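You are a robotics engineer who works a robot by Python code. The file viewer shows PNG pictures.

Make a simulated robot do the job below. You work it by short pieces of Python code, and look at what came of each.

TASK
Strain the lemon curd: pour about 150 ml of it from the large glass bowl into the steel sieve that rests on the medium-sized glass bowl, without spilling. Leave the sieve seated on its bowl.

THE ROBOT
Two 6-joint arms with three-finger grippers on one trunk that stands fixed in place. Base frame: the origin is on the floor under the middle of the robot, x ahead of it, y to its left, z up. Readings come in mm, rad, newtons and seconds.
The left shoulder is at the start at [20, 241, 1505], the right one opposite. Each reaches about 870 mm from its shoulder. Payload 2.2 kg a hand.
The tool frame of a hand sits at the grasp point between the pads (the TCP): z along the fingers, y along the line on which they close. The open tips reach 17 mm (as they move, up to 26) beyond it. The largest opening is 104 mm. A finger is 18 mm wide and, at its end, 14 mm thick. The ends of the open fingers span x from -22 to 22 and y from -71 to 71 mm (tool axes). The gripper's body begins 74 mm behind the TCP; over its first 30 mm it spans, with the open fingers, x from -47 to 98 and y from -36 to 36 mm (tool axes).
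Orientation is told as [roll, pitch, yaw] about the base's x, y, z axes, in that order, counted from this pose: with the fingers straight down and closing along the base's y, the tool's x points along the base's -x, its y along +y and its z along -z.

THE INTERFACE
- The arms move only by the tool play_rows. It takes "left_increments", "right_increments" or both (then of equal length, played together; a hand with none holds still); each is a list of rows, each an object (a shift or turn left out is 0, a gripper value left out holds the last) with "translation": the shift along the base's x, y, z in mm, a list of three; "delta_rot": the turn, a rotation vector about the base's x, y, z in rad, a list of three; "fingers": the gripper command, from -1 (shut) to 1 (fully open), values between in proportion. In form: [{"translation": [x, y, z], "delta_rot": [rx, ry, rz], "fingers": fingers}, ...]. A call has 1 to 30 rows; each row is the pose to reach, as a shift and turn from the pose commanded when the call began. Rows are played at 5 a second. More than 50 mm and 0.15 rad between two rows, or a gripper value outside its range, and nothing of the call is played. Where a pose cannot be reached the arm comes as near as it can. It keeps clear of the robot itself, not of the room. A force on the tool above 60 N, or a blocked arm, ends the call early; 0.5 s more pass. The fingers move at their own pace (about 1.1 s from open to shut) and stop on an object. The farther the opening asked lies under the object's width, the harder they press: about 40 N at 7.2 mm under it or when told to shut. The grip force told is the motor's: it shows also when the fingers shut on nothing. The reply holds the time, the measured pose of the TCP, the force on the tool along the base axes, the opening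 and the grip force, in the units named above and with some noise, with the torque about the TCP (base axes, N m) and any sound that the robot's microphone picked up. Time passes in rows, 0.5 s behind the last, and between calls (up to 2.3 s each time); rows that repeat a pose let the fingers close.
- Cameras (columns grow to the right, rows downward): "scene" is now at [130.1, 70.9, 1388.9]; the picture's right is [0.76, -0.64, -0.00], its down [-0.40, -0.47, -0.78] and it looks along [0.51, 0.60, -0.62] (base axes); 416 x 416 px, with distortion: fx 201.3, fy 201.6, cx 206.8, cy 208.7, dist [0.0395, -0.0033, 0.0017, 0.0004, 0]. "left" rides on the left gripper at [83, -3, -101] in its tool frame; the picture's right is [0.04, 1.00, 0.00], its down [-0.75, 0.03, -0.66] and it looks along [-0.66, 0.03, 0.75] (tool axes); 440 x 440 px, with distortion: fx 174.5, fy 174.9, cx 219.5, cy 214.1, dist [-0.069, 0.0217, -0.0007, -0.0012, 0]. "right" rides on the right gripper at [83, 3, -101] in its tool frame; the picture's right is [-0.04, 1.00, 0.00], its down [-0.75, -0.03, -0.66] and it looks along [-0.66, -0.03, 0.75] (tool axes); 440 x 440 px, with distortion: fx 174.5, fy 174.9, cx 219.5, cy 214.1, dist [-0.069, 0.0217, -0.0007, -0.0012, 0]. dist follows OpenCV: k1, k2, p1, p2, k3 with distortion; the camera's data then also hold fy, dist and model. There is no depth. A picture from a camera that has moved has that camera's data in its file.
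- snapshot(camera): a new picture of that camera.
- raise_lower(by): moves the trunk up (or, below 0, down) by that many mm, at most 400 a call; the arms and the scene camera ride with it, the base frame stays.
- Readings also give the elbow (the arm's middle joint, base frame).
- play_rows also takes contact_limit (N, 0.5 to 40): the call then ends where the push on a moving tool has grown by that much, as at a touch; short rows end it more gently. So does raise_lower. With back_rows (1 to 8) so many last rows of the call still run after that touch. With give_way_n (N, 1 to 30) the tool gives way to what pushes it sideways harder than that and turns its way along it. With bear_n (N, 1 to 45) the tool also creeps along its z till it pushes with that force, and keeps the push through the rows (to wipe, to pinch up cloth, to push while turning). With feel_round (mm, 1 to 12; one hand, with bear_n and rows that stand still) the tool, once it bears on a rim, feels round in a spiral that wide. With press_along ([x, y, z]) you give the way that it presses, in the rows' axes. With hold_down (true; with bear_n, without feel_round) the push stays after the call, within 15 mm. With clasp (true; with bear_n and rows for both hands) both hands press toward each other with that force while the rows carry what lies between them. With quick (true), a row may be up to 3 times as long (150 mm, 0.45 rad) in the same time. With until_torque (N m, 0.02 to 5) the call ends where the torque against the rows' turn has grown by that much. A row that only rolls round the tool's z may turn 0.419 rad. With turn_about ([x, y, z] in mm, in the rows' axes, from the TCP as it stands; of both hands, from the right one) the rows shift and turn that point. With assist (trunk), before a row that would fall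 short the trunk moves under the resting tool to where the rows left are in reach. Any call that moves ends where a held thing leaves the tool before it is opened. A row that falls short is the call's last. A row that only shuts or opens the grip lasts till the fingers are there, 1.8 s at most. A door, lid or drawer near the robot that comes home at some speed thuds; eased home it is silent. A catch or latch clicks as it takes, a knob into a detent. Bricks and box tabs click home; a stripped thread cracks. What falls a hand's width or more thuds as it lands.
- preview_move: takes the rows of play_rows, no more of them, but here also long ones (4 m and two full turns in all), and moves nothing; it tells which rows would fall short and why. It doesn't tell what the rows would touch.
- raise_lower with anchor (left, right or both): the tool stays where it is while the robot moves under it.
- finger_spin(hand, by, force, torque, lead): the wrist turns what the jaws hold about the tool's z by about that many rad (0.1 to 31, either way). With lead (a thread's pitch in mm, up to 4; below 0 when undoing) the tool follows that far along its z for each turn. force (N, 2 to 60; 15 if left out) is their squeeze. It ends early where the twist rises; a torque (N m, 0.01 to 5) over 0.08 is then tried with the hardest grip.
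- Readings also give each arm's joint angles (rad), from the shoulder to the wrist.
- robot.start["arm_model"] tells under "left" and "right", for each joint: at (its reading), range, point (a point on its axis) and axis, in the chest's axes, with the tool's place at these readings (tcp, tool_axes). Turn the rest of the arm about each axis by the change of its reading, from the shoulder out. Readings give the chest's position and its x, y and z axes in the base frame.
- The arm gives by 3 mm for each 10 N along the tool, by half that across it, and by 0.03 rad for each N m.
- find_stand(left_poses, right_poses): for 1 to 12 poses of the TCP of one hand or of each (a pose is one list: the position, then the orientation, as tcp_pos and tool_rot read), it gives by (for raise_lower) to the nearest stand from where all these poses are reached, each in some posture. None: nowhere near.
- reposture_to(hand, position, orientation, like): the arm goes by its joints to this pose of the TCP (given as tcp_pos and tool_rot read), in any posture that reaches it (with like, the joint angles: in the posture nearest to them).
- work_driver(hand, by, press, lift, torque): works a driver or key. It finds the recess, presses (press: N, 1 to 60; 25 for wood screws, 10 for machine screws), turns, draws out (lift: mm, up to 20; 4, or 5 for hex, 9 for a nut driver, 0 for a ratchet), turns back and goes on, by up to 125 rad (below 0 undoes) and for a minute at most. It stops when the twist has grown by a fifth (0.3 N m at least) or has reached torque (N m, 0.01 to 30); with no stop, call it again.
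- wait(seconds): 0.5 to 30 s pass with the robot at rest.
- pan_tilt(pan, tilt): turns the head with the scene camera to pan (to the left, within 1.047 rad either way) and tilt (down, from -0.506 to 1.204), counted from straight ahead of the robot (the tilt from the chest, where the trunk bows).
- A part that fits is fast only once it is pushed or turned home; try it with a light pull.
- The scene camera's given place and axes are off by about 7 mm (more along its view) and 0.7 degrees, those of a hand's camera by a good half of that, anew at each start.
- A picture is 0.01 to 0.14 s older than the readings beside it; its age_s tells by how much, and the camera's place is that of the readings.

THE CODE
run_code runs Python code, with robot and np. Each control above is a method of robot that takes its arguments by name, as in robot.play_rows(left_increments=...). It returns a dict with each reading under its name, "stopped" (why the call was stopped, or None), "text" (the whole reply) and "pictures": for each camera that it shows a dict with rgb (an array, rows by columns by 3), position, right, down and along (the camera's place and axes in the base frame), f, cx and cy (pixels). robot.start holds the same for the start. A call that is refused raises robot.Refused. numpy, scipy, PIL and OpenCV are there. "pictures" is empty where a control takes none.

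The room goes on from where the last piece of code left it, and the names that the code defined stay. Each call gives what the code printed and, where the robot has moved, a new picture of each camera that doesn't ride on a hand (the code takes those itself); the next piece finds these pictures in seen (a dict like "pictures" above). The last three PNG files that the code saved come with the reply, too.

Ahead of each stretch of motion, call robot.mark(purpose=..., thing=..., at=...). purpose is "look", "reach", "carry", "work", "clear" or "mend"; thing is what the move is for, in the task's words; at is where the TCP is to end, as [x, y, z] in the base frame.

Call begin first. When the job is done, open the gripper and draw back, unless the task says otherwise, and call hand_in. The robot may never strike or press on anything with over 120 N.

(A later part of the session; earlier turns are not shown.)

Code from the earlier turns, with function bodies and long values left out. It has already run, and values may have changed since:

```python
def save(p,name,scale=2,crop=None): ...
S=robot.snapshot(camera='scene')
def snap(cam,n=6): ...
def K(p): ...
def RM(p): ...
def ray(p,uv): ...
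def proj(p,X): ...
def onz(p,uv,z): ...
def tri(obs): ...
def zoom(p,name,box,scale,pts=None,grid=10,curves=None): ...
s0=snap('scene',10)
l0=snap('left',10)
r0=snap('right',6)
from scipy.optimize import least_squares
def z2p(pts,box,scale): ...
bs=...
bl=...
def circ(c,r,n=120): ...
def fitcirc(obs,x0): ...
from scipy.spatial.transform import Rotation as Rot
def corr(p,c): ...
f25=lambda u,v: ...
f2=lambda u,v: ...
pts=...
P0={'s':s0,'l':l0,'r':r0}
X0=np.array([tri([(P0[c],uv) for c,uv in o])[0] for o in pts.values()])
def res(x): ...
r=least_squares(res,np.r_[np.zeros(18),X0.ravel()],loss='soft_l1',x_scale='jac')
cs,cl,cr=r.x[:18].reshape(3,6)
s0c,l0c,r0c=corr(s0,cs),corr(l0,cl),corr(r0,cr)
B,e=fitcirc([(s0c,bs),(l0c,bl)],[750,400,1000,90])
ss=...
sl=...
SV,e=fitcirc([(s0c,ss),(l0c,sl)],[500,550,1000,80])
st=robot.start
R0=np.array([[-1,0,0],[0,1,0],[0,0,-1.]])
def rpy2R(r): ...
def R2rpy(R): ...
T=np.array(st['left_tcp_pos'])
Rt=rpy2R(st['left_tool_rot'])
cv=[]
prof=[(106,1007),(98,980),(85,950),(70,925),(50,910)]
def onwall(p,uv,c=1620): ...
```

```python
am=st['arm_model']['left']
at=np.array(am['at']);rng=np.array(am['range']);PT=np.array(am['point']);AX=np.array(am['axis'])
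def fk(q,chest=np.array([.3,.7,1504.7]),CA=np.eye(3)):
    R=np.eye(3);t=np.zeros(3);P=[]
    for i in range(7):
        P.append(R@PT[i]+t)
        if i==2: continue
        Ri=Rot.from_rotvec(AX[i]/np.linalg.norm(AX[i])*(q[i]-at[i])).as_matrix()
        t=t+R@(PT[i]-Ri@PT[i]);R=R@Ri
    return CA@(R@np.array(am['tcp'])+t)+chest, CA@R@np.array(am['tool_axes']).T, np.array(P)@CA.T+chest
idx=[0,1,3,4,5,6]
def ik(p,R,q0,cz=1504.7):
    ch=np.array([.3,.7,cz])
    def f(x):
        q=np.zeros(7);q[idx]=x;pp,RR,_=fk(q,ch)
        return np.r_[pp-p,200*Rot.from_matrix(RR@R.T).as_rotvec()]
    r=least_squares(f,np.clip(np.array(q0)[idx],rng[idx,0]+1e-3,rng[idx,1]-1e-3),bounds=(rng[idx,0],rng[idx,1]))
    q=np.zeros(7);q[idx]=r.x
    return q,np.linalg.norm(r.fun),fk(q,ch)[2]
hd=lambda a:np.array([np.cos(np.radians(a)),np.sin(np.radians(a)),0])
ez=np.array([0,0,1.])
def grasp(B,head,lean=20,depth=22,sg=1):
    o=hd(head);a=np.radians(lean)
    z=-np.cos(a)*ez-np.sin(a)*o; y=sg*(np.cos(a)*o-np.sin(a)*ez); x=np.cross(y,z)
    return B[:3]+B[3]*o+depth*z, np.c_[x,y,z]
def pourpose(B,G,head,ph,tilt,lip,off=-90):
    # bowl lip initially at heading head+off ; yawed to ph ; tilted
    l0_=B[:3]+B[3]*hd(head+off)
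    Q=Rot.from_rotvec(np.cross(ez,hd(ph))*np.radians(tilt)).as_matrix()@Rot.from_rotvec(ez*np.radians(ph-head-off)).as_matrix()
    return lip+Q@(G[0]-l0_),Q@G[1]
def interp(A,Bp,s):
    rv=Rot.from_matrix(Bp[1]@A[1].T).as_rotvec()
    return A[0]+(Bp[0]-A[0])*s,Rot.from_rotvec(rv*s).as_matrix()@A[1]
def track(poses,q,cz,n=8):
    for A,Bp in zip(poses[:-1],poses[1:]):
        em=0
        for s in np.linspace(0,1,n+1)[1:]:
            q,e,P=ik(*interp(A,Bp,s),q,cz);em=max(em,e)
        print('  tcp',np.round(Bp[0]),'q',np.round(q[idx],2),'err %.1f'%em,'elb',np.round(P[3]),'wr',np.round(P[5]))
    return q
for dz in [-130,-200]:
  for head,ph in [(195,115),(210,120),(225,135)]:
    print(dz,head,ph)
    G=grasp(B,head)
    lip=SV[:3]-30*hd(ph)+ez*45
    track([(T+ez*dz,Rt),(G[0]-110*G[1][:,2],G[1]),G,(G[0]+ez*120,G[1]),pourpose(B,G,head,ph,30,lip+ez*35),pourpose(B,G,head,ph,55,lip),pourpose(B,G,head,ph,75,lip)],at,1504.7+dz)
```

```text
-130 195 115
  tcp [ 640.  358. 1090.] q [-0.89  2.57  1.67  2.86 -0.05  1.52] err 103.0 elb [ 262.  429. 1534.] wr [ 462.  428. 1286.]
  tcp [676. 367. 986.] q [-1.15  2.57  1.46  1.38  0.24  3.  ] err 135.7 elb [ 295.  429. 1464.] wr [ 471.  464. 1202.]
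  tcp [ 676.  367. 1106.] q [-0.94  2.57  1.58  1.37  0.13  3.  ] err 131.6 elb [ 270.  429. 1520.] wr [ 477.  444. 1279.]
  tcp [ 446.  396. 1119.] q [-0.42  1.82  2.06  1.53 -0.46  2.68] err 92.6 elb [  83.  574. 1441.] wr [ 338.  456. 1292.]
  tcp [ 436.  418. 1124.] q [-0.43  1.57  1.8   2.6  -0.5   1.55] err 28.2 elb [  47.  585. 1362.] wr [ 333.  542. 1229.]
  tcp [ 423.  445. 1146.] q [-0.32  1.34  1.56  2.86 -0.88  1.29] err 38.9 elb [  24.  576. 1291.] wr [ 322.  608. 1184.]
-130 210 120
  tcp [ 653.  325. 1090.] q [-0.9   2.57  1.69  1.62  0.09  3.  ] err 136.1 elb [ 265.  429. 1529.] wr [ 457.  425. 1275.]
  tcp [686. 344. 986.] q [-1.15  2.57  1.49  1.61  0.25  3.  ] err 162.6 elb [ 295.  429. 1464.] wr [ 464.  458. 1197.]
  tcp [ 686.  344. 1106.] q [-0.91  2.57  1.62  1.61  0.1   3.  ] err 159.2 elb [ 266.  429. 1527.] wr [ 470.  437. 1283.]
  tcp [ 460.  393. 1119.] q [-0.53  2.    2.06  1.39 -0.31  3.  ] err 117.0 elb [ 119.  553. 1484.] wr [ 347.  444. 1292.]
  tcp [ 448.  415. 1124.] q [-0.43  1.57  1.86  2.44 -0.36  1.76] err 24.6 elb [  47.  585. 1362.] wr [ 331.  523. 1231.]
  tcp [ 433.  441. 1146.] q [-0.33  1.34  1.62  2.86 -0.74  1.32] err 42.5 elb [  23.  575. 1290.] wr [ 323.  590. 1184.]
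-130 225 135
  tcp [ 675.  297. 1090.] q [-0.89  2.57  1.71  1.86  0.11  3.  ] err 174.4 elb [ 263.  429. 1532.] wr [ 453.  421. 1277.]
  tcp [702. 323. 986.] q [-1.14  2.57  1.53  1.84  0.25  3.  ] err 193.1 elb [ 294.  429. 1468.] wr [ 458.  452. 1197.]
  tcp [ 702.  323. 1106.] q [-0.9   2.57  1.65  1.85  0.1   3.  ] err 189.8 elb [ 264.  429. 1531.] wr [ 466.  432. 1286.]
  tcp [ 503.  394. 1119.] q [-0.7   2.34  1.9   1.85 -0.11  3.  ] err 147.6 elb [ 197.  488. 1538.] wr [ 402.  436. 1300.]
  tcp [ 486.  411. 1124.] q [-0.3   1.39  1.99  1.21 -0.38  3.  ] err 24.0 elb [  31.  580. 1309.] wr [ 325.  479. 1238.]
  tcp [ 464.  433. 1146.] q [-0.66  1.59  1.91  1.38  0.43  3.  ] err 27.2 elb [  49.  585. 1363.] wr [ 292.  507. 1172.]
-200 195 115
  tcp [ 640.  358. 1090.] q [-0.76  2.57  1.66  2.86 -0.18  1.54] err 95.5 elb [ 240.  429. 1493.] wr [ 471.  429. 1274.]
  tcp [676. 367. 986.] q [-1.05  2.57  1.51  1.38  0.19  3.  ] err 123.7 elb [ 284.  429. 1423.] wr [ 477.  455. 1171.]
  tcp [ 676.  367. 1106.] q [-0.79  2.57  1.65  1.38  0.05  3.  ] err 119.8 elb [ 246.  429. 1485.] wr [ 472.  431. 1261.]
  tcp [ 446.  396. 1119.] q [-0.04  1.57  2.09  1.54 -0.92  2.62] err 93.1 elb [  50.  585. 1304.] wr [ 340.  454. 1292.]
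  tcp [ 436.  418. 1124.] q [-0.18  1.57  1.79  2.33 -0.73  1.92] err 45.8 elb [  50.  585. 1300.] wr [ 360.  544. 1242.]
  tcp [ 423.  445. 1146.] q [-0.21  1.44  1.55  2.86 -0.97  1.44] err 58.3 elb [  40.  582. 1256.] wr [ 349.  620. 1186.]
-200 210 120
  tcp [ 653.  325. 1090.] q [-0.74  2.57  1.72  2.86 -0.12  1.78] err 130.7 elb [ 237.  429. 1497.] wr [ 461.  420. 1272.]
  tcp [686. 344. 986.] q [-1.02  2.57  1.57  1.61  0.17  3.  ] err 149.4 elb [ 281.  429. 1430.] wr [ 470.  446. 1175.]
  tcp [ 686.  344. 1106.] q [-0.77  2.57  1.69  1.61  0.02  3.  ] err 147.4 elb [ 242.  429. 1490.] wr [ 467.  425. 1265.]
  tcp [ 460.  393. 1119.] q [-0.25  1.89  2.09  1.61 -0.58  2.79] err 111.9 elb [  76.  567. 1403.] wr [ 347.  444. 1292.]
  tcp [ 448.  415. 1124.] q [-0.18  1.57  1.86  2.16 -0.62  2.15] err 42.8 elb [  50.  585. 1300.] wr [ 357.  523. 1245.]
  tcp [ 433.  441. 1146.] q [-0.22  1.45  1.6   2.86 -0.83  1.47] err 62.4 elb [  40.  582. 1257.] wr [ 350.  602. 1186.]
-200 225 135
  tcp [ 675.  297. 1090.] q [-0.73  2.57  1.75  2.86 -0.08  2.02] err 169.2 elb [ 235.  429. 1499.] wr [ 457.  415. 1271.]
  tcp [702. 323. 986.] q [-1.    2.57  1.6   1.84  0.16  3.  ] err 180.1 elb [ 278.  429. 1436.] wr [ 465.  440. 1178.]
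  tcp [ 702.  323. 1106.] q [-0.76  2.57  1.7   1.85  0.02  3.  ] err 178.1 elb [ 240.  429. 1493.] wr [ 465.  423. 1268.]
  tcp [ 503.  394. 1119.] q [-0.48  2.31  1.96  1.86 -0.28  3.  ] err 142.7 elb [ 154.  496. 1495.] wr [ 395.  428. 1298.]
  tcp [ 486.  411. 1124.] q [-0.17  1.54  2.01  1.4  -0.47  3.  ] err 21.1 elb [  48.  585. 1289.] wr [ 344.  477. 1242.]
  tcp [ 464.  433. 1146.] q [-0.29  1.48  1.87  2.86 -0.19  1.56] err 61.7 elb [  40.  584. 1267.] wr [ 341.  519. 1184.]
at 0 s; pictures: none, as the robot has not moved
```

```python
qd=np.array([.8,.2,0,.7,0,-1.2,2.])
for dz in [-70,-100,-130]:
  for head,ph in [(210,125),(210,140),(225,140),(235,155)]:
    print(dz,head,ph)
    G=grasp(B,head)
    lip=SV[:3]-30*hd(ph)+ez*45
    pre=(G[0]-110*G[1][:,2],G[1])
    track([pre,pre,G,(G[0]+ez*120,G[1]),pourpose(B,G,head,ph,30,lip+ez*35),pourpose(B,G,head,ph,55,lip),pourpose(B,G,head,ph,80,lip)],qd,1504.7+dz,n=3)
```

```text
91.  289. 1289.]
  tcp [686. 344. 986.] q [ 0.95  0.1   0.47 -0.1  -1.11  2.05] err 0.0 elb [ 316.  277. 1262.] wr [ 623.  307. 1186.]
  tcp [ 686.  344. 1106.] q [ 0.92  0.12  0.9  -0.08 -1.51  2.  ] err 0.0 elb [ 310.  282. 1254.] wr [ 623.  307. 1306.]
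  tcp [ 517.  397. 1119.] q [ 0.19  0.66  1.9   0.64 -1.41  2.75] err 0.0 elb [ 102.  451. 1174.] wr [ 394.  405. 1292.]
  tcp [ 499.  412. 1124.] q [-0.18  1.01  1.93  0.95 -0.58  2.95] err 0.0 elb [  17.  533. 1250.] wr [ 327.  462. 1238.]
  tcp [ 469.  437. 1150.] q [-0.56  1.28  1.89  1.19  0.26  3.  ] err 6.3 elb [  -7.  570. 1335.] wr [ 268.  502. 1189.]
-70 225 140
  tcp [ 675.  297. 1090.] q [ 0.9   0.01  0.9  -0.24 -1.55  2.33] err 0.0 elb [ 308.  244. 1247.] wr [ 624.  245. 1289.]
  tcp [702. 323. 986.] q [ 1.1   0.05  0.18 -0.25 -1.    2.42] err 12.1 elb [ 339.  258. 1306.] wr [ 634.  273. 1187.]
  tcp [ 702.  323. 1106.] q [ 1.05  0.05  0.66 -0.21 -1.45  2.31] err 1.7 elb [ 333.  259. 1292.] wr [ 650.  272. 1306.]
  tcp [ 517.  397. 1119.] q [ 0.19  0.66  1.9   0.64 -1.41  2.75] err 0.0 elb [ 102.  451. 1174.] wr [ 394.  405. 1292.]
  tcp [ 499.  412. 1124.] q [-0.18  1.01  1.93  0.95 -0.58  2.95] err 0.0 elb [  17.  533. 1250.] wr [ 327.  462. 1238.]
  tcp [ 469.  437. 1150.] q [-0.56  1.28  1.89  1.19  0.26  3.  ] err 6.3 elb [  -7.  570. 1335.] wr [ 268.  502. 1189.]
-70 235 155
  tcp [ 693.  281. 1090.] q [ 1.06 -0.03  0.6  -0.31 -1.46  2.56] err 0.0 elb [ 333.  231. 1293.] wr [ 652.  222. 1289.]
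  tcp [715. 312. 986.] q [ 1.1   0.02  0.18 -0.3  -1.01  2.63] err 27.6 elb [ 340.  249. 1308.] wr [ 635.  255. 1190.]
  tcp [ 715.  312. 1106.] q [ 1.29  0.02  0.18 -0.29 -1.26  2.57] err 17.3 elb [ 358.  247. 1368.] wr [ 670.  253. 1306.]
  tcp [ 557.  412. 1119.] q [ 1.35  0.35  0.03  0.21 -1.32  2.38] err 148.9 elb [ 341.  359. 1394.] wr [ 628.  468. 1309.]
  tcp [ 535.  422. 1124.] q [ 1.04  0.62  0.03  1.48 -1.28  1.43] err 180.7 elb [ 276.  441. 1320.] wr [ 490.  625. 1173.]
  tcp [ 500.  439. 1150.] q [ 0.71  0.59  0.03  2.47 -1.52  0.8 ] err 180.4 elb [ 230.  433. 1240.] wr [ 388.  610. 1028.]
-100 210 125
  tcp [ 653.  325. 1090.] q [ 0.81  0.09  1.17 -0.09 -1.67  2.01] err 0.0 elb [ 288.  274. 1191.] wr [ 591.  289. 1289.]
  tcp [686. 344. 986.] q [ 0.91  0.11  0.64 -0.09 -1.24  2.04] err 0.0 elb [ 308.  278. 1220.] wr [ 623.  307. 1186.]
  tcp [ 686.  344. 1106.] q [ 0.95  0.12  0.95 -0.08 -1.58  2.  ] err 0.0 elb [ 315.  282. 1231.] wr [ 623.  307. 1306.]
  tcp [ 474.  392. 1119.] q [ 0.07  0.95  2.02  1.   -1.27  2.65] err 0.0 elb [  64.  521. 1208.] wr [ 358.  433. 1292.]
  tcp [ 460.  412. 1124.] q [-0.52  1.57  1.92  2.34 -0.15  1.87] err 5.7 elb [  46.  585. 1390.] wr [ 313.  504. 1236.]
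  tcp [ 438.  444. 1150.] q [-0.32  1.21  1.61  2.86 -0.67  1.26] err 39.4 elb [  10.  563. 1280.] wr [ 310.  579. 1174.]
-100 210 140
  tcp [ 653.  325. 1090.] q [ 0.81  0.09  1.17 -0.09 -1.67  2.01] err 0.0 elb [ 288.  274. 1191.] wr [ 591.  289. 1289.]
  tcp [686. 344. 986.] q [ 0.91  0.11  0.64 -0.09 -1.24  2.04] err 0.0 elb [ 308.  278. 1220.] wr [ 623.  307. 1186.]
  tcp [ 686.  344. 1106.] q [ 0.95  0.12  0.95 -0.08 -1.58  2.  ] err 0.0 elb [ 315.  282. 1231.] wr [ 623.  307. 1306.]
  tcp [ 517.  397. 1119.] q [ 0.24  0.69  1.94  0.67 -1.47  2.78] err 0.0 elb [ 112.  460. 1155.] wr [ 394.  405. 1292.]
  tcp [ 499.  412. 1124.] q [-0.17  1.11  1.96  1.   -0.58  3.  ] err 4.4 elb [  23.  549. 1249.] wr [ 330.  466. 1238.]
  tcp [ 469.  437. 1150.] q [-0.72  1.57  1.91  1.48  0.53  2.93] err 8.8 elb [  43.  585. 1385.] wr [ 274.  508. 1180.]
-100 225 140
  tcp [ 675.  297. 1090.] q [ 0.93  0.01  0.95 -0.24 -1.62  2.31] err 0.0 elb [ 312.  244. 1223.] wr [ 624.  245. 1289.]
  tcp [702. 323. 986.] q [ 1.14  0.05  0.18 -0.24 -1.07  2.4 ] err 4.1 elb [ 345.  257. 1291.] wr [ 645.  272. 1186.]
  tcp [ 702.  323. 1106.] q [ 1.07  0.05  0.72 -0.21 -1.53  2.3 ] err 0.0 elb [ 335.  259. 1266.] wr [ 650.  272. 1306.]
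  tcp [ 517.  397. 1119.] q [ 0.24  0.69  1.94  0.67 -1.47  2.78] err 0.0 elb [ 112.  460. 1155.] wr [ 394.  405. 1292.]
  tcp [ 499.  412. 1124.] q [-0.17  1.11  1.96  1.   -0.58  3.  ] err 4.4 elb [  23.  549. 1249.] wr [ 330.  466. 1238.]
  tcp [ 469.  437. 1150.] q [-0.72  1.57  1.91  1.48  0.53  2.93] err 8.8 elb [  43.  585. 1385.] wr [ 274.  508. 1180.]
-100 235 155
  tcp [ 693.  281. 1090.] q [ 1.06 -0.03  0.68 -0.31 -1.55  2.53] err 0.0 elb [ 334.  231. 1265.] wr [ 652.  222. 1289.]
  tcp [715. 312. 986.] q [ 1.15  0.02  0.18 -0.3  -1.07  2.61] err 19.6 elb [ 345.  248. 1292.] wr [ 646.  255. 1188.]
  tcp [ 715.  312. 1106.] q [ 1.26  0.02  0.33 -0.28 -1.39  2.54] err 10.8 elb [ 356.  247. 1329.] wr [ 673.  253. 1306.]
  tcp [ 557.  412. 1119.] q [ 0.38  0.52  1.81  0.39 -1.56  2.88] err 0.0 elb [ 158.  411. 1139.] wr [ 436.  388. 1292.]
  tcp [ 535.  422. 1124.] q [ 0.06  0.82  1.86  0.76 -0.85  3.  ] err 29.2 elb [  65.  493. 1174.] wr [ 374.  448. 1236.]
  tcp [ 500.  439. 1150.] q [-0.36  1.09  1.99  2.65  0.29  1.47] err 37.5 elb [  -7.  547. 1247.] wr [ 291.  456. 1184.]
-130 210 125
  tcp [ 653.  325. 1090.] q [ 0.84  0.1   1.2  -0.09 -1.73  2.  ] err 0.0 elb [ 295.  275. 1171.] wr [ 591.  289. 1289.]
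  tcp [686. 344. 986.] q [ 0.9   0.11  0.76 -0.08 -1.35  2.02] err 0.0 elb [ 306.  280. 1187.] wr [ 623.  307. 1186.]
  tcp [ 686.  344. 1106.] q [ 0.98  0.12  0.98 -0.08 -1.65  1.99] err 0.0 elb [ 320.  283. 1211.] wr [ 623.  307. 1306.]
  tcp [ 474.  392. 1119.] q [ 0.11  1.01  2.04  1.05 -1.3   2.7 ] err 0.0 elb [  71.  531. 1196.] wr [ 358.  433. 1292.]
  tcp [ 460.  412. 1124.] q [-0.43  1.57  1.92  2.11 -0.24  2.14] err 18.6 elb [  47.  585. 1362.] wr [ 327.  504. 1234.]
  tcp [ 438.  444. 1150.] q [-0.29  1.26  1.61  2.86 -0.7   1.33] err 50.2 elb [  19.  569. 1267.] wr [ 323.  585. 1172.]
-130 210 140
  tcp [ 653.  325. 1090.] q [ 0.84  0.1   1.2  -0.09 -1.73  2.  ] err 0.0 elb [ 295.  275. 1171.] wr [ 591.  289. 1289.]
  tcp [686. 344. 986.] q [ 0.9   0.11  0.76 -0.08 -1.35  2.02] err 0.0 elb [ 306.  280. 1187.] wr [ 623.  307. 1186.]
  tcp [ 686.  344. 1106.] q [ 0.98  0.12  0.98 -0.08 -1.65  1.99] err 0.0 elb [ 320.  283. 1211.] wr [ 623.  307. 1306.]
  tcp [ 517.  397. 1119.] q [ 0.29  0.72  1.97  0.71 -1.54  2.81] err 0.0 elb [ 124.  467. 1136.] wr [ 394.  405. 1292.]
  tcp [ 499.  412. 1124.] q [-0.15  1.2   1.98  1.1  -0.58  3.  ] err 11.3 elb [  31.  562. 1248.] wr [ 336.  471. 1237.]
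  tcp [ 469.  437. 1150.] q [-0.68  1.57  1.92  1.49  0.52  2.93] err 20.3 elb [  44.  585. 1356.] wr [ 284.  505. 1163.]
-130 225 140
  tcp [ 675.  297. 1090.] q [ 0.96  0.01  0.99 -0.24 -1.69  2.29] err 0.0 elb [ 318.  244. 1202.] wr [ 624.  245. 1289.]
  tcp [702. 323. 986.] q [ 1.09  0.05  0.4  -0.23 -1.23  2.37] err 0.0 elb [ 338.  258. 1243.] wr [ 650.  272. 1186.]
  tcp [ 702.  323. 1106.] q [ 1.09  0.05  0.77 -0.21 -1.6   2.28] err 0.0 elb [ 338.  259. 1245.] wr [ 650.  272. 1306.]
  tcp [ 517.  397. 1119.] q [ 0.29  0.72  1.97  0.71 -1.54  2.81] err 0.0 elb [ 124.  467. 1136.] wr [ 394.  405. 1292.]
  tcp [ 499.  412. 1124.] q [-0.15  1.2   1.98  1.1  -0.58  3.  ] err 11.3 elb [  31.  562. 1248.] wr [ 336.  471. 1237.]
  tcp [ 469.  437. 1150.] q [-0.68  1.57  1.92  1.49  0.52  2.93] err 20.3 elb [  44.  585. 1356.] wr [ 284.  505. 1163.]
-130 235 155
  tcp [ 693.  281. 1090.] q [ 1.08 -0.03  0.73 -0.31 -1.62  2.51] err 0.0 elb [ 337.  230. 1241.] wr [ 652.  222. 1289.]
  tcp [715. 312. 986.] q [ 1.19  0.02  0.18 -0.29 -1.14  2.6 ] err 12.8 elb [ 350.  248. 1277.] wr [ 655.  254. 1187.]
  tcp [ 715.  312. 1106.] q [ 1.25  0.02  0.45 -0.28 -1.49  2.51] err 5.4 elb [ 355.  248. 1296.] wr [ 673.  253. 1306.]
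  tcp [ 557.  412. 1119.] q [ 0.43  0.53  1.84  0.41 -1.63  2.89] err 0.0 elb [ 171.  416. 1119.] wr [ 436.  388. 1292.]
  tcp [ 535.  422. 1124.] q [ 0.11  0.87  1.88  0.82 -0.91  3.  ] err 35.0 elb [  75.  504. 1159.] wr [ 379.  452. 1237.]
  tcp [ 500.  439. 1150.] q [-0.42  1.28  2.05  2.54  0.39  1.74] err 44.7 elb [   8.  570. 1272.] wr [ 291.  456. 1184.]
at 0 s; pictures: none, as the robot has not moved
```

```python
qd=np.array([.6,.3,0,1.3,0,-1.5,0.])
for dz in [-100,0,40]:
  for ph in [100,115,130]:
   for off in [-180,-165]:
    head=205
    G=grasp(B,head,sg=-1)
    lip=SV[:3]-25*hd(ph)+ez*45
    q=qd;out=[]
    for tl,h in [(0,85),(25,70),(50,10),(65,0),(78,-15)]:
        q,e,P=ik(*pourpose(B,G,head,ph,tl,lip+ez*h,off),q,1504.7+dz)
        out.append('%d: q2 %.2f el %.2f wp %.2f e%.0f'%(tl,q[1],q[3],q[5],e))
    print(dz,ph,off,' | '.join(out))
```

```text
-100 100 -180 0: q2 -0.01 el 1.56 wp -2.01 e43 | 25: q2 0.52 el 1.74 wp -2.01 e61 | 50: q2 0.68 el 1.49 wp -2.01 e8 | 65: q2 0.81 el 1.28 wp -1.96 e0 | 78: q2 0.87 el 1.03 wp -1.96 e0
-100 100 -165 0: q2 -0.02 el 1.77 wp -2.01 e39 | 25: q2 0.59 el 1.88 wp -2.01 e46 | 50: q2 0.78 el 1.65 wp -1.90 e0 | 65: q2 0.96 el 1.48 wp -1.74 e0 | 78: q2 1.02 el 1.26 wp -1.72 e0
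-100 115 -180 0: q2 0.07 el 1.00 wp -2.01 e20 | 25: q2 0.36 el 1.36 wp -2.01 e44 | 50: q2 0.62 el 1.37 wp -1.95 e0 | 65: q2 0.82 el 1.30 wp -1.78 e0 | 78: q2 0.94 el 1.18 wp -1.67 e0
-100 115 -165 0: q2 0.04 el 1.35 wp -2.01 e28 | 25: q2 0.41 el 1.62 wp -2.01 e41 | 50: q2 0.71 el 1.59 wp -1.84 e0 | 65: q2 0.96 el 1.53 wp -1.56 e0 | 78: q2 1.12 el 1.41 wp -1.38 e0
-100 130 -180 0: q2 0.13 el 0.18 wp -1.71 e2 | 25: q2 0.30 el 0.97 wp -2.01 e4 | 50: q2 0.60 el 1.27 wp -1.84 e0 | 65: q2 0.83 el 1.33 wp -1.61 e0 | 78: q2 1.02 el 1.32 wp -1.37 e0
-100 130 -165 0: q2 0.10 el 0.86 wp -1.97 e0 | 25: q2 0.31 el 1.26 wp -2.01 e16 | 50: q2 0.65 el 1.50 wp -1.78 e0 | 65: q2 0.94 el 1.56 wp -1.43 e0 | 78: q2 1.21 el 1.54 wp -1.05 e0
0 100 -180 0: q2 0.04 el 1.38 wp -1.97 e0 | 25: q2 0.35 el 1.56 wp -2.01 e23 | 50: q2 0.62 el 1.39 wp -1.89 e0 | 65: q2 0.76 el 1.19 wp -1.83 e0 | 78: q2 0.80 el 0.88 wp -1.88 e0
0 100 -165 0: q2 0.04 el 1.59 wp -1.96 e0 | 25: q2 0.40 el 1.74 wp -2.01 e13 | 50: q2 0.73 el 1.58 wp -1.74 e0 | 65: q2 0.88 el 1.40 wp -1.63 e0 | 78: q2 0.91 el 1.13 wp -1.68 e0
0 115 -180 0: q2 0.07 el 0.91 wp -1.85 e0 | 25: q2 0.29 el 1.25 wp -1.99 e0 | 50: q2 0.59 el 1.30 wp -1.77 e0 | 65: q2 0.77 el 1.22 wp -1.64 e0 | 78: q2 0.86 el 1.05 wp -1.60 e0
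0 115 -165 0: q2 0.06 el 1.21 wp -1.89 e0 | 25: q2 0.30 el 1.49 wp -1.99 e0 | 50: q2 0.66 el 1.52 wp -1.66 e0 | 65: q2 0.88 el 1.45 wp -1.44 e0 | 78: q2 0.98 el 1.29 wp -1.36 e0
0 130 -180 0: q2 0.12 el 0.18 wp -1.52 e16 | 25: q2 0.29 el 0.91 wp -1.82 e0 | 50: q2 0.57 el 1.20 wp -1.66 e0 | 65: q2 0.78 el 1.25 wp -1.47 e0 | 78: q2 0.92 el 1.20 wp -1.31 e0
0 130 -165 0: q2 0.10 el 0.61 wp -1.70 e0 | 25: q2 0.29 el 1.20 wp -1.87 e0 | 50: q2 0.61 el 1.43 wp -1.58 e0 | 65: q2 0.86 el 1.48 wp -1.29 e0 | 78: q2 1.03 el 1.43 wp -1.04 e0
40 100 -180 0: q2 0.04 el 1.30 wp -1.86 e0 | 25: q2 0.30 el 1.48 wp -2.01 e3 | 50: q2 0.59 el 1.33 wp -1.83 e0 | 65: q2 0.72 el 1.13 wp -1.79 e0 | 78: q2 0.76 el 0.77 wp -1.86 e0
40 100 -165 0: q2 0.04 el 1.51 wp -1.85 e0 | 25: q2 0.35 el 1.67 wp -1.98 e0 | 50: q2 0.69 el 1.53 wp -1.68 e0 | 65: q2 0.83 el 1.34 wp -1.60 e0 | 78: q2 0.86 el 1.04 wp -1.68 e0
40 115 -180 0: q2 0.07 el 0.79 wp -1.73 e0 | 25: q2 0.28 el 1.20 wp -1.90 e0 | 50: q2 0.57 el 1.24 wp -1.70 e0 | 65: q2 0.73 el 1.16 wp -1.60 e0 | 78: q2 0.81 el 0.96 wp -1.59 e0
40 115 -165 0: q2 0.06 el 1.11 wp -1.79 e0 | 25: q2 0.29 el 1.44 wp -1.90 e0 | 50: q2 0.63 el 1.46 wp -1.59 e0 | 65: q2 0.83 el 1.39 wp -1.41 e0 | 78: q2 0.91 el 1.21 wp -1.36 e0
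40 130 -180 0: q2 0.12 el 0.18 wp -1.43 e25 | 25: q2 0.28 el 0.84 wp -1.72 e0 | 50: q2 0.55 el 1.13 wp -1.58 e0 | 65: q2 0.74 el 1.19 wp -1.42 e0 | 78: q2 0.86 el 1.12 wp -1.30 e0
40 130 -165 0: q2 0.09 el 0.33 wp -1.51 e0 | 25: q2 0.28 el 1.15 wp -1.77 e0 | 50: q2 0.58 el 1.38 wp -1.51 e0 | 65: q2 0.81 el 1.42 wp -1.25 e0 | 78: q2 0.95 el 1.35 wp -1.05 e0
at 0 s; pictures: none, as the robot has not moved
```

```python
print(S.keys())
head=205
G=grasp(B,head,sg=-1)
pre=G[0]-85*G[1][:,2]
print(G,R2rpy(G[1]),pre)
for dz in [-80,-100,-120]:
    print(dz,ik(G[0],G[1],[.9,.1,0,.7,0,-1.3,-1],1504.7+dz)[:2])
q1,e,P=ik(pre+ez*110,G[1],[.9,.1,0,.9,0,-1.5,-1]);print(q1,e)
for s in np.linspace(0,1,9):
    p,R,P=fk(at+(q1-at)*s);print(np.round(p),R[:,2],np.round(P[3]))
print(robot.find_stand(left_poses=[list(G[0])+list(R2rpy(G[1]))])['text'])
```

```text
dict_keys(['stopped', 'text', 'taken', 'pictures'])
(array([682.068, 351.23 , 986.279]), array([[-0.423,  0.852,  0.31 ],
       [ 0.906,  0.397,  0.145],
       [ 0.   ,  0.342, -0.94 ]])) [ 0.349  0.    -1.134] [ 655.72   338.944 1066.153]
-80 (array([ 0.891,  0.128,  0.   ,  0.615, -0.04 , -1.182, -1.212]), np.float64(5.940660639406809e-13))
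-100 (array([ 0.876,  0.131,  0.   ,  0.706, -0.035, -1.258, -1.216]), np.float64(2.617765258033434e-13))
-120 (array([ 0.871,  0.134,  0.   ,  0.779, -0.032, -1.325, -1.22 ]), np.float64(7.685034019549556e-13))
[ 0.796  0.133  0.     1.142 -0.027 -1.615 -1.22 ] 2.566399204285484e-13
[ 318.  406. 1328.] [ 0.001  0.001 -1.   ] [  52.  574. 1590.]
[ 384.  450. 1332.] [ 0.224 -0.    -0.975] [  49.  585. 1522.]
[ 438.  493. 1328.] [ 0.383  0.026 -0.923] [  60.  580. 1454.]
[ 481.  527. 1311.] [ 0.474  0.067 -0.878] [  85.  560. 1391.]
[ 520.  542. 1281.] [ 0.504  0.104 -0.857] [ 120.  526. 1339.]
[ 558.  531. 1244.] [ 0.488  0.126 -0.864] [ 163.  480. 1301.]
[ 594.  492. 1208.] [ 0.441  0.132 -0.888] [ 208.  423. 1280.]
[ 629.  426. 1183.] [ 0.376  0.133 -0.917] [ 250.  358. 1276.]
[ 656.  339. 1176.] [ 0.31   0.145 -0.94 ] [ 284.  287. 1289.]
by: -400.0
at 0 s; pictures: scene
```

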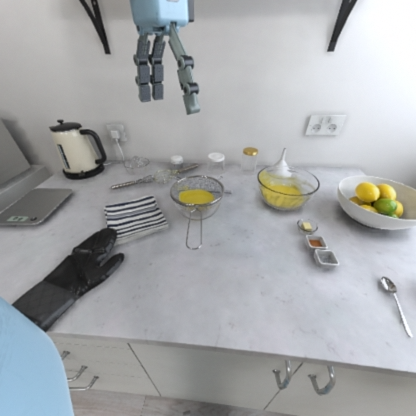

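```python
for nm,p in [('hi',pre+ez*110),('pre',pre),('G+40',G[0]+ez*40),('G',G[0]),('G-x20',G[0]-[20,0,0]),('G-x50',G[0]-[50,0,0])]:
    print(nm,robot.find_stand(left_poses=[list(p)+list(R2rpy(G[1]))])['text'])
rv=Rot.from_matrix(G[1]@Rt.T).as_rotvec()
for p in [pre+ez*110,G[0]]:
    print(robot.preview_move(left_increments=[dict(translation=list(p-T),delta_rot=list(rv))])['text'])
```

```text
hi by: -100.0
pre by: -200.0
G+40 by: -300.0
G by: -400.0
G-x20 by: -300.0
G-x50 by: -300.0
left hand would fall short: row 1 (row 1: joint 2 at its end (1 is at the shoulder); short by 265.0 mm and 0.82 rad; another posture of the arm reaches the last pose; with assist the robot looks for a place from which the rows are in reach)
left hand would fall short: row 1 (row 1: joint 2 at its end (1 is at the shoulder); short by 361.0 mm and 0.855 rad; the last pose is in reach with the trunk moved by -50.0 mm; with assist the robot looks for a place from which the rows are in reach)
at 0 s; pictures: scene
```

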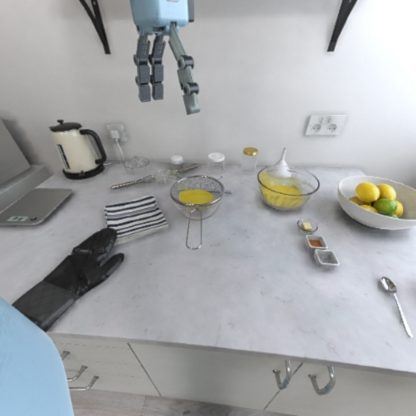

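```python
q1,e,P=ik(pre+ez*100,G[1],q1)
robot.mark(purpose='reach',thing='large glass bowl',at=[float(v) for v in G[0]])
r=robot.reposture_to(hand='left',position=[float(v) for v in pre+ez*100],orientation=[float(v) for v in R2rpy(G[1])],like=[float(v) for v in q1])
print(r['text'])
l1=snap('left',8); s1=snap('scene',6)
zoom(l1,'a.png',(0,0,440,440),2.4,grid=20,curves=[proj(corr(l1,cl),circ(B[:3],B[3]))])
```

```text
time_s: 3.6
left_tcp_pos: [656.3, 339.4, 1166.4]
left_tool_rot: [0.348, -0.001, -1.134]
left_force: [0.4, 0.6, -1.3]
left_ft_torque: [-0.04, 0.01, 0.0]
left_gripper_width: 104.0
left_grasp_force: 0.1
left_joint angles: [0.789, 0.133, 0.0, 1.124, -0.026, -1.588, -1.218]
left_elbow: [282.9, 289.3, 1289.3]
right_tcp_pos: [515.0, -240.1, 1115.7]
right_tool_rot: [0.001, -0.001, 0.0]
right_force: [0.0, 0.0, 0.0]
right_ft_torque: [-0.02, -0.01, 0.0]
right_gripper_width: 104.1
right_grasp_force: 0.0
right_joint angles: [0.513, 0.0, 0.0, 1.497, 0.0, -2.011, 0.0]
right_elbow: [214.9, -242.6, 1221.9]
trunk travel left (down, up): [-697.0, 45.0]
chest position: [0.3, 0.9, 1504.7]
chest axes: [[1.0, 0.0, -0.0008], [0.0, 1.0, -0.0003], [0.0008, 0.0003, 1.0]]
head pan, tilt: [0.871, 0.668]
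at 4 s; pictures: scene, a.png
```

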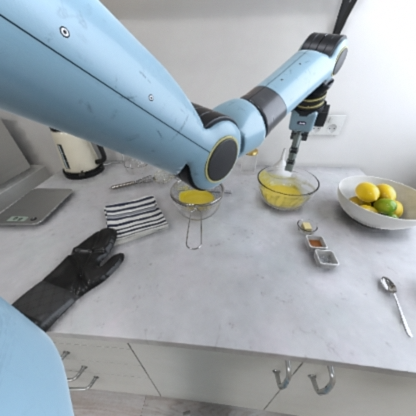

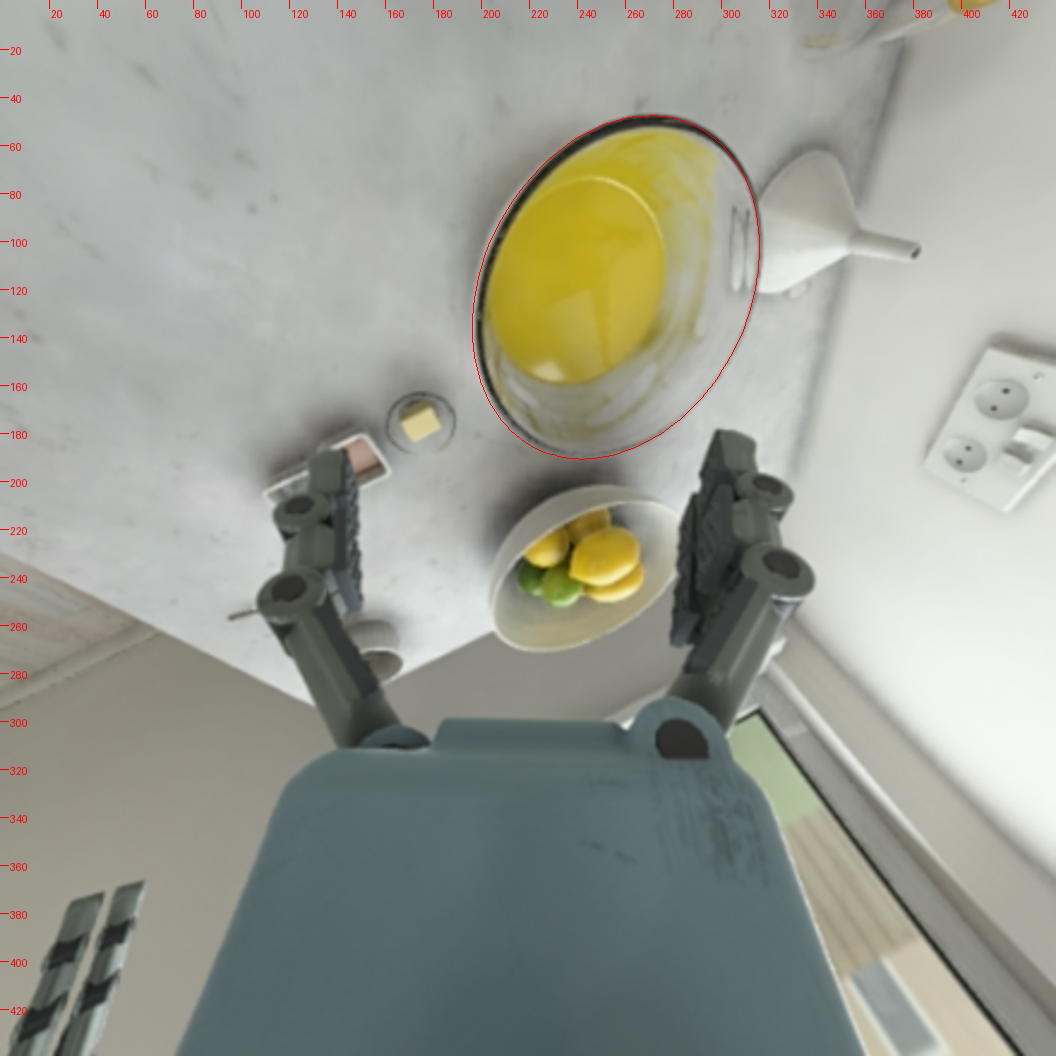

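```python
r=robot.raise_lower(by=-100)
print(r['text'])
w0=robot.wait(seconds=1.5);print(w0['text'])
l2=snap('left',8); s2=snap('scene',8)
zoom(l2,'a.png',(170,10,400,260),4.4,grid=20)
zoom(l1,'b.png',(150,30,400,210),5,grid=20)
zoom(s2,'c.png',(235,100,345,200),9)
```

```text
time_s: 5.4
left_tcp_pos: [656.1, 339.2, 1066.3]
left_tool_rot: [0.348, -0.001, -1.134]
left_force: [-0.8, 0.2, -1.6]
left_ft_torque: [-0.02, -0.01, 0.03]
left_gripper_width: 104.0
left_grasp_force: 0.1
left_joint angles: [0.787, 0.134, 0.0, 1.136, -0.024, -1.595, -1.218]
left_elbow: [282.6, 287.6, 1185.6]
right_tcp_pos: [515.8, -240.2, 1016.6]
right_tool_rot: [0.001, -0.001, 0.0]
right_force: [0.0, -0.5, -0.1]
right_ft_torque: [0.03, 0.02, 0.02]
right_gripper_width: 104.1
right_grasp_force: 0.0
right_joint angles: [0.517, 0.0, 0.0, 1.499, 0.0, -2.011, 0.0]
right_elbow: [214.7, -242.2, 1121.5]
trunk travel left (down, up): [-597.0, 145.0]
chest position: [1.7, 0.3, 1404.3]
chest axes: [[1.0, 0.0, -0.0049], [0.0, 1.0, 0.0], [0.0049, 0.0, 1.0]]
head pan, tilt: [0.871, 0.668]
time_s: 6.9
left_tcp_pos: [656.9, 339.5, 1064.8]
left_tool_rot: [0.348, -0.001, -1.134]
left_force: [0.2, 0.4, 0.2]
left_mean force: [-0.03, 0.11, -0.32]
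left_ft_torque: [0.02, 0.0, -0.04]
left_gripper_width: 104.0
left_grasp_force: 0.1
left_joint angles: [0.789, 0.133, 0.0, 1.131, -0.024, -1.593, -1.218]
left_elbow: [282.6, 287.6, 1185.6]
right_tcp_pos: [515.7, -241.8, 1015.7]
right_tool_rot: [0.001, -0.001, 0.0]
right_force: [0.6, -0.5, 0.0]
right_mean force: [-0.07, -0.21, 0.13]
right_ft_torque: [0.0, 0.03, 0.02]
right_gripper_width: 104.1
right_grasp_force: 0.1
right_joint angles: [0.517, 0.0, 0.0, 1.497, 0.0, -2.009, 0.0]
right_elbow: [214.7, -242.2, 1121.5]
trunk travel left (down, up): [-597.0, 145.0]
chest position: [2.1, 0.4, 1404.3]
chest axes: [[1.0, 0.0, -0.0052], [0.0, 1.0, 0.0], [0.0052, 0.0, 1.0]]
head pan, tilt: [0.871, 0.668]
at 7 s; pictures: scene, a.png, b.png, c.png
```

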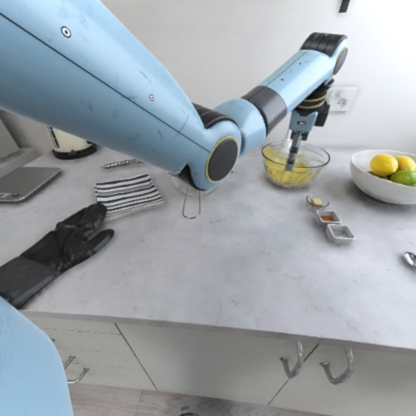

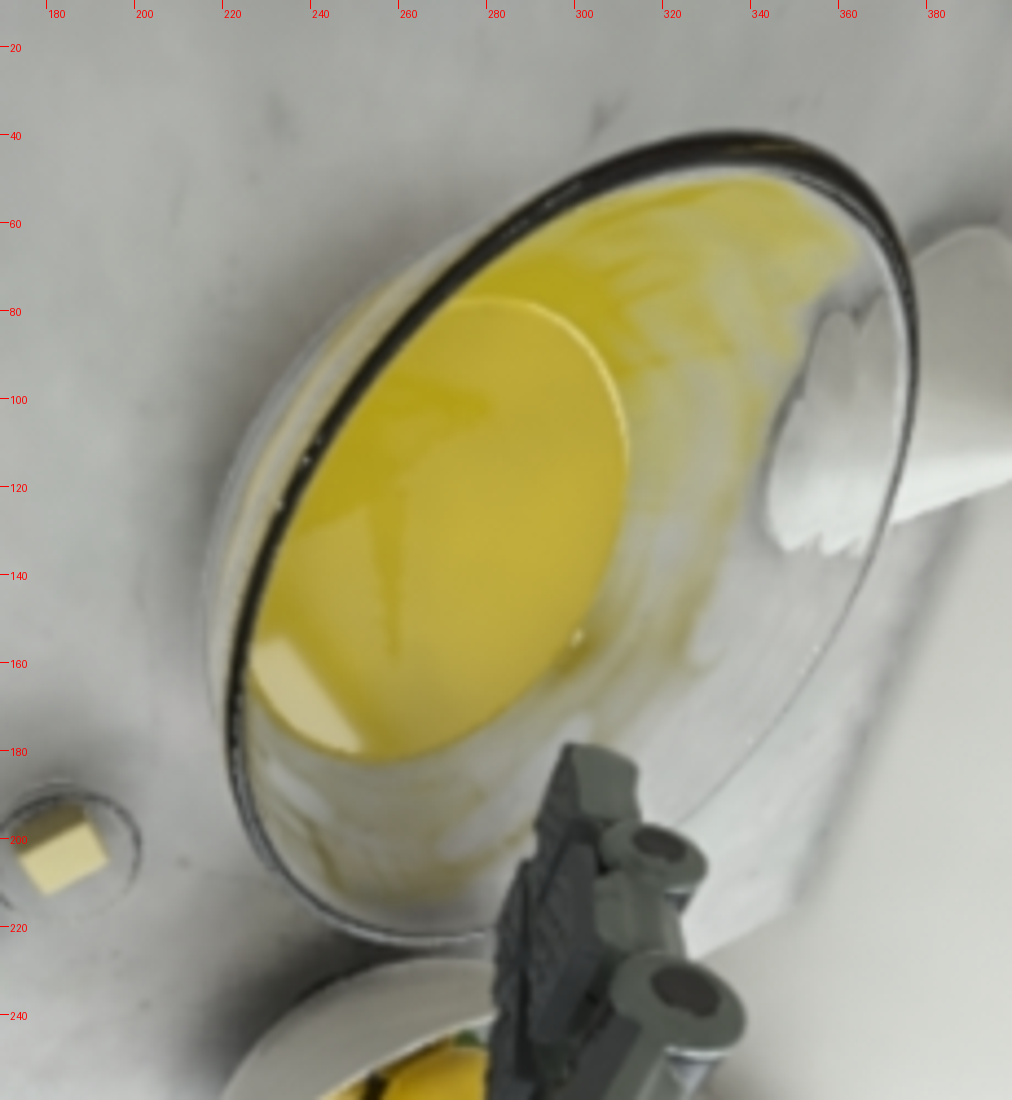

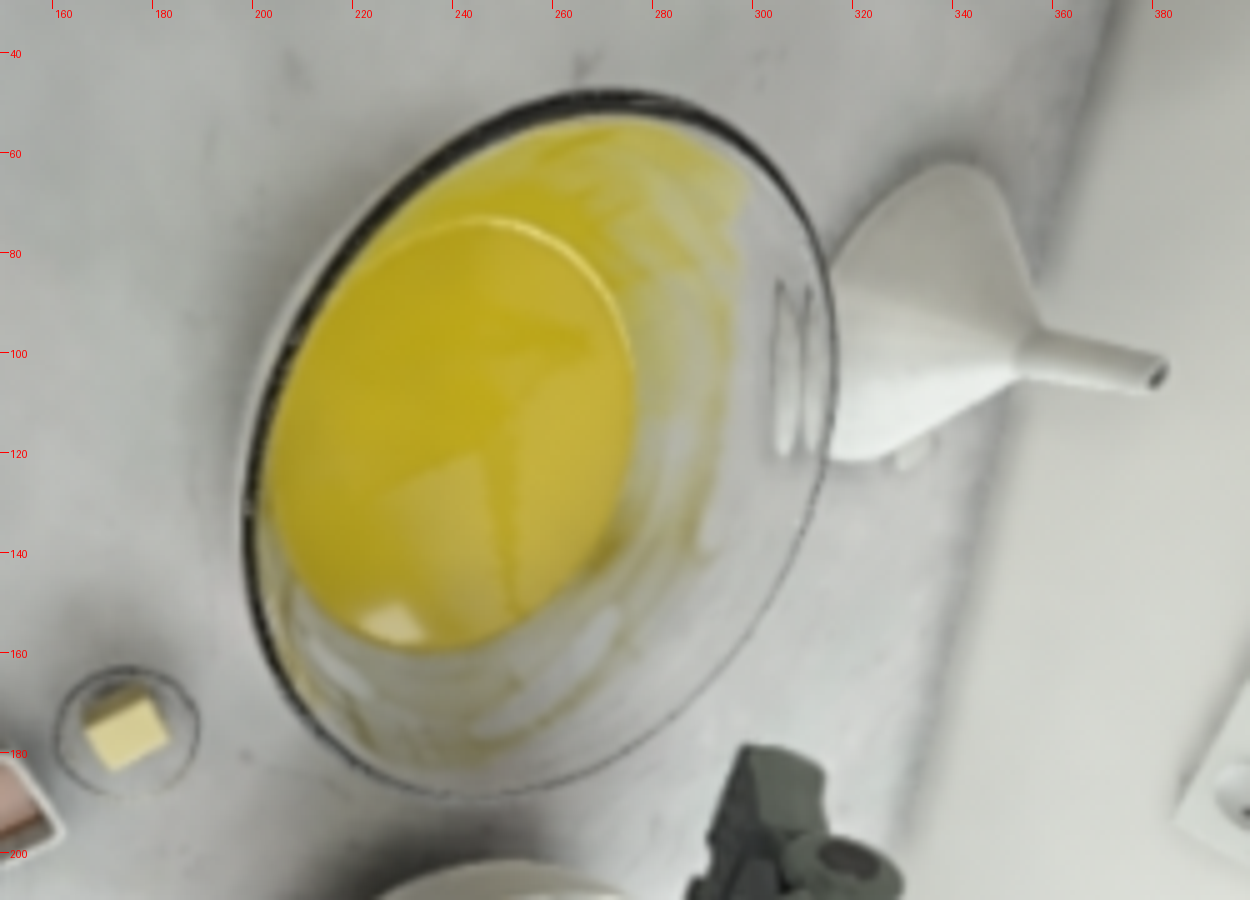

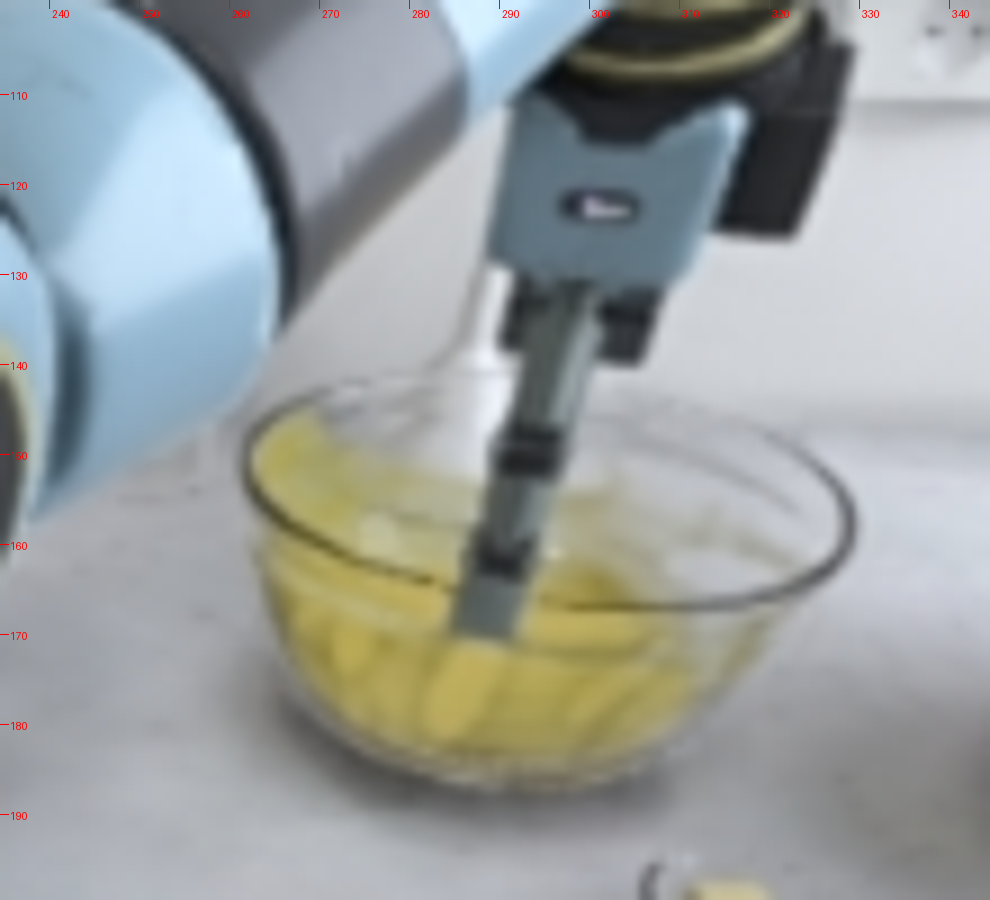

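```python
b2=z2p([(234,740),(238,660),(262,570),(305,460),(375,355),(450,280),(540,208),(640,162),(735,147),(810,160),(870,205),(903,270),(913,360),(903,460),(872,560),(820,650),(750,740),(690,805),(470,936),(400,940),(330,922),(275,875),(243,810)],(170,10),4.4)
b1=z2p([(247,540),(256,440),(294,340),(360,238),(440,163),(530,113),(610,101),(700,113),(770,170),(817,250),(835,350),(826,460),(795,555),(740,645),(670,720),(580,775),(480,796),(400,786),(320,737),(268,650)],(150,30),5)
bs2=z2p([(247,465),(262,505),(320,548),(400,576),(580,604),(690,608),(780,593),(835,560),(851,520),(830,470),(780,432),(330,390),(275,418)],(235,100),9)
c2=z2p([(490,299),(540,308),(590,350),(620,410),(628,480),(612,570),(575,635),(520,695),(450,745),(380,762),(310,748),(268,715)],(170,10),4.4)
c1=z2p([(420,234),(490,220),(560,245),(612,305),(636,390),(622,480),(585,555),(530,615),(470,648),(410,654),(340,630),(292,570),(272,490)],(150,30),5)
f24=lambda u,v:(u/2.4-.5,v/2.4-.5)
PP={'s':(s0,0),'l':(l0,1),'r':(r0,2),'l1':(l1,1),'l2':(l2,1),'s2':(s2,0)}
pts2={k:list(v) for k,v in pts.items()}
pts2['funnel'].append(('l1',tuple(z2p([(1158,374)],(150,30),5)[0])))
pts2['butter']+=[('l1',tuple(z2p([(127,733)],(150,30),5)[0])),('l2',tuple(z2p([(63,858)],(170,10),4.4)[0]))]
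pts2['corner'].append(('l1',f24(335,716)))
pts2['corner'].pop()
pts2['spoon'].append(('l1',f24(229,617)))
circs=[[('s',bs),('l',bl),('l1',b1),('l2',b2),('s2',bs2)],[('l1',c1),('l2',c2)],[('s',ss),('l',sl)]]
def cres(p,uv,x):
    g=lambda u:np.linalg.norm(onz(p,u,x[2])[:,:2]-x[:2],axis=1)-x[3]
    g0=g(uv);gr=np.hypot(g(uv+[.1,0])-g0,g(uv+[0,.1])-g0)/.1
    return g0/gr
X0=np.array([tri([(PP[c][0],uv) for c,uv in o])[0] for o in pts2.values()])
def res(x):
    C={k:corr(p,x[6*i:6*i+6]) for k,(p,i) in PP.items()}
    out=[]
    for i,(sp,sr) in enumerate([(5,.008),(2.5,.004),(2.5,.004)]):
        out+=list(x[6*i:6*i+3]/sp)+list(x[6*i+3:6*i+6]/sr)
    cc=x[18:30].reshape(3,4)
    for c,o in zip(cc,circs):
        for k,uv in o: out+=list(cres(C[k],uv,c)/.7)
    out+=list((cc[0,:2]-cc[1,:2])/.7)
    for Xi,o in zip(x[30:].reshape(-1,3),pts2.values()):
        for c,uv in o: out+=list((proj(C[c],Xi)[0]-uv)/.6)
    return np.array(out)
rr=least_squares(res,np.r_[cs,cl,cr,B,B[:2],940,75,SV,X0.ravel()],loss='soft_l1',x_scale='jac')
print(rr.x[:18].reshape(3,6),np.sqrt(np.mean(rr.fun**2)));print(rr.x[18:30].reshape(3,4))
for k,X in zip(pts2,rr.x[30:].reshape(-1,3)): print(k,X)
cs,cl,cr=rr.x[:18].reshape(3,6);B,LQ,SV=rr.x[18:30].reshape(3,4)
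prof=[(B[3]+2,0),(100,-20),(93.5,-40),(85,-60),(70,-82),(50,-97)]
zoom(l2,'a.png',(170,10,400,260),4.4,grid=20,curves=[proj(corr(l2,cl),circ(B[:3]+ez*z,r)) for r,z in prof])
zoom(s2,'c.png',(235,100,345,200),9,curves=[proj(corr(s2,cs),circ(B[:3]+ez*z,r)) for r,z in prof])
r2=snap('right',6);zoom(r2,'b.png',(300,140,440,320),6)
```

```text
[[-2.392 -0.902  2.189 -0.003 -0.014  0.009]
 [ 0.523  0.462 -1.598 -0.    -0.003 -0.005]
 [-2.673  1.142  2.809 -0.001 -0.003 -0.   ]] 0.5737485627110551
[[ 778.611  395.13  1001.436  107.165]
 [ 778.468  395.198  924.339   78.717]
 [ 480.158  559.394 1002.046   93.22 ]]
funnel [ 958.558  534.441 1027.724]
butter [689.772 247.178 926.81 ]
spoon [564.605 -53.763 901.675]
gold [ 849.233  638.546 1018.376]
white [600.172 887.589 970.355]
hook [ 604.503  567.51  1002.718]
neck [ 412.039  475.823 1002.15 ]
hend [ 306.092  351.138 1004.263]
t1 [345.247 554.88  908.215]
t2 [390.21  743.678 919.595]
t3 [215.639 783.076 936.756]
whisk [275.474 917.61  922.007]
corner [ 704.749 -281.572  898.95 ]
spice [644.309 190.56  921.023]
at 7 s; pictures: a.png, c.png, b.png
```

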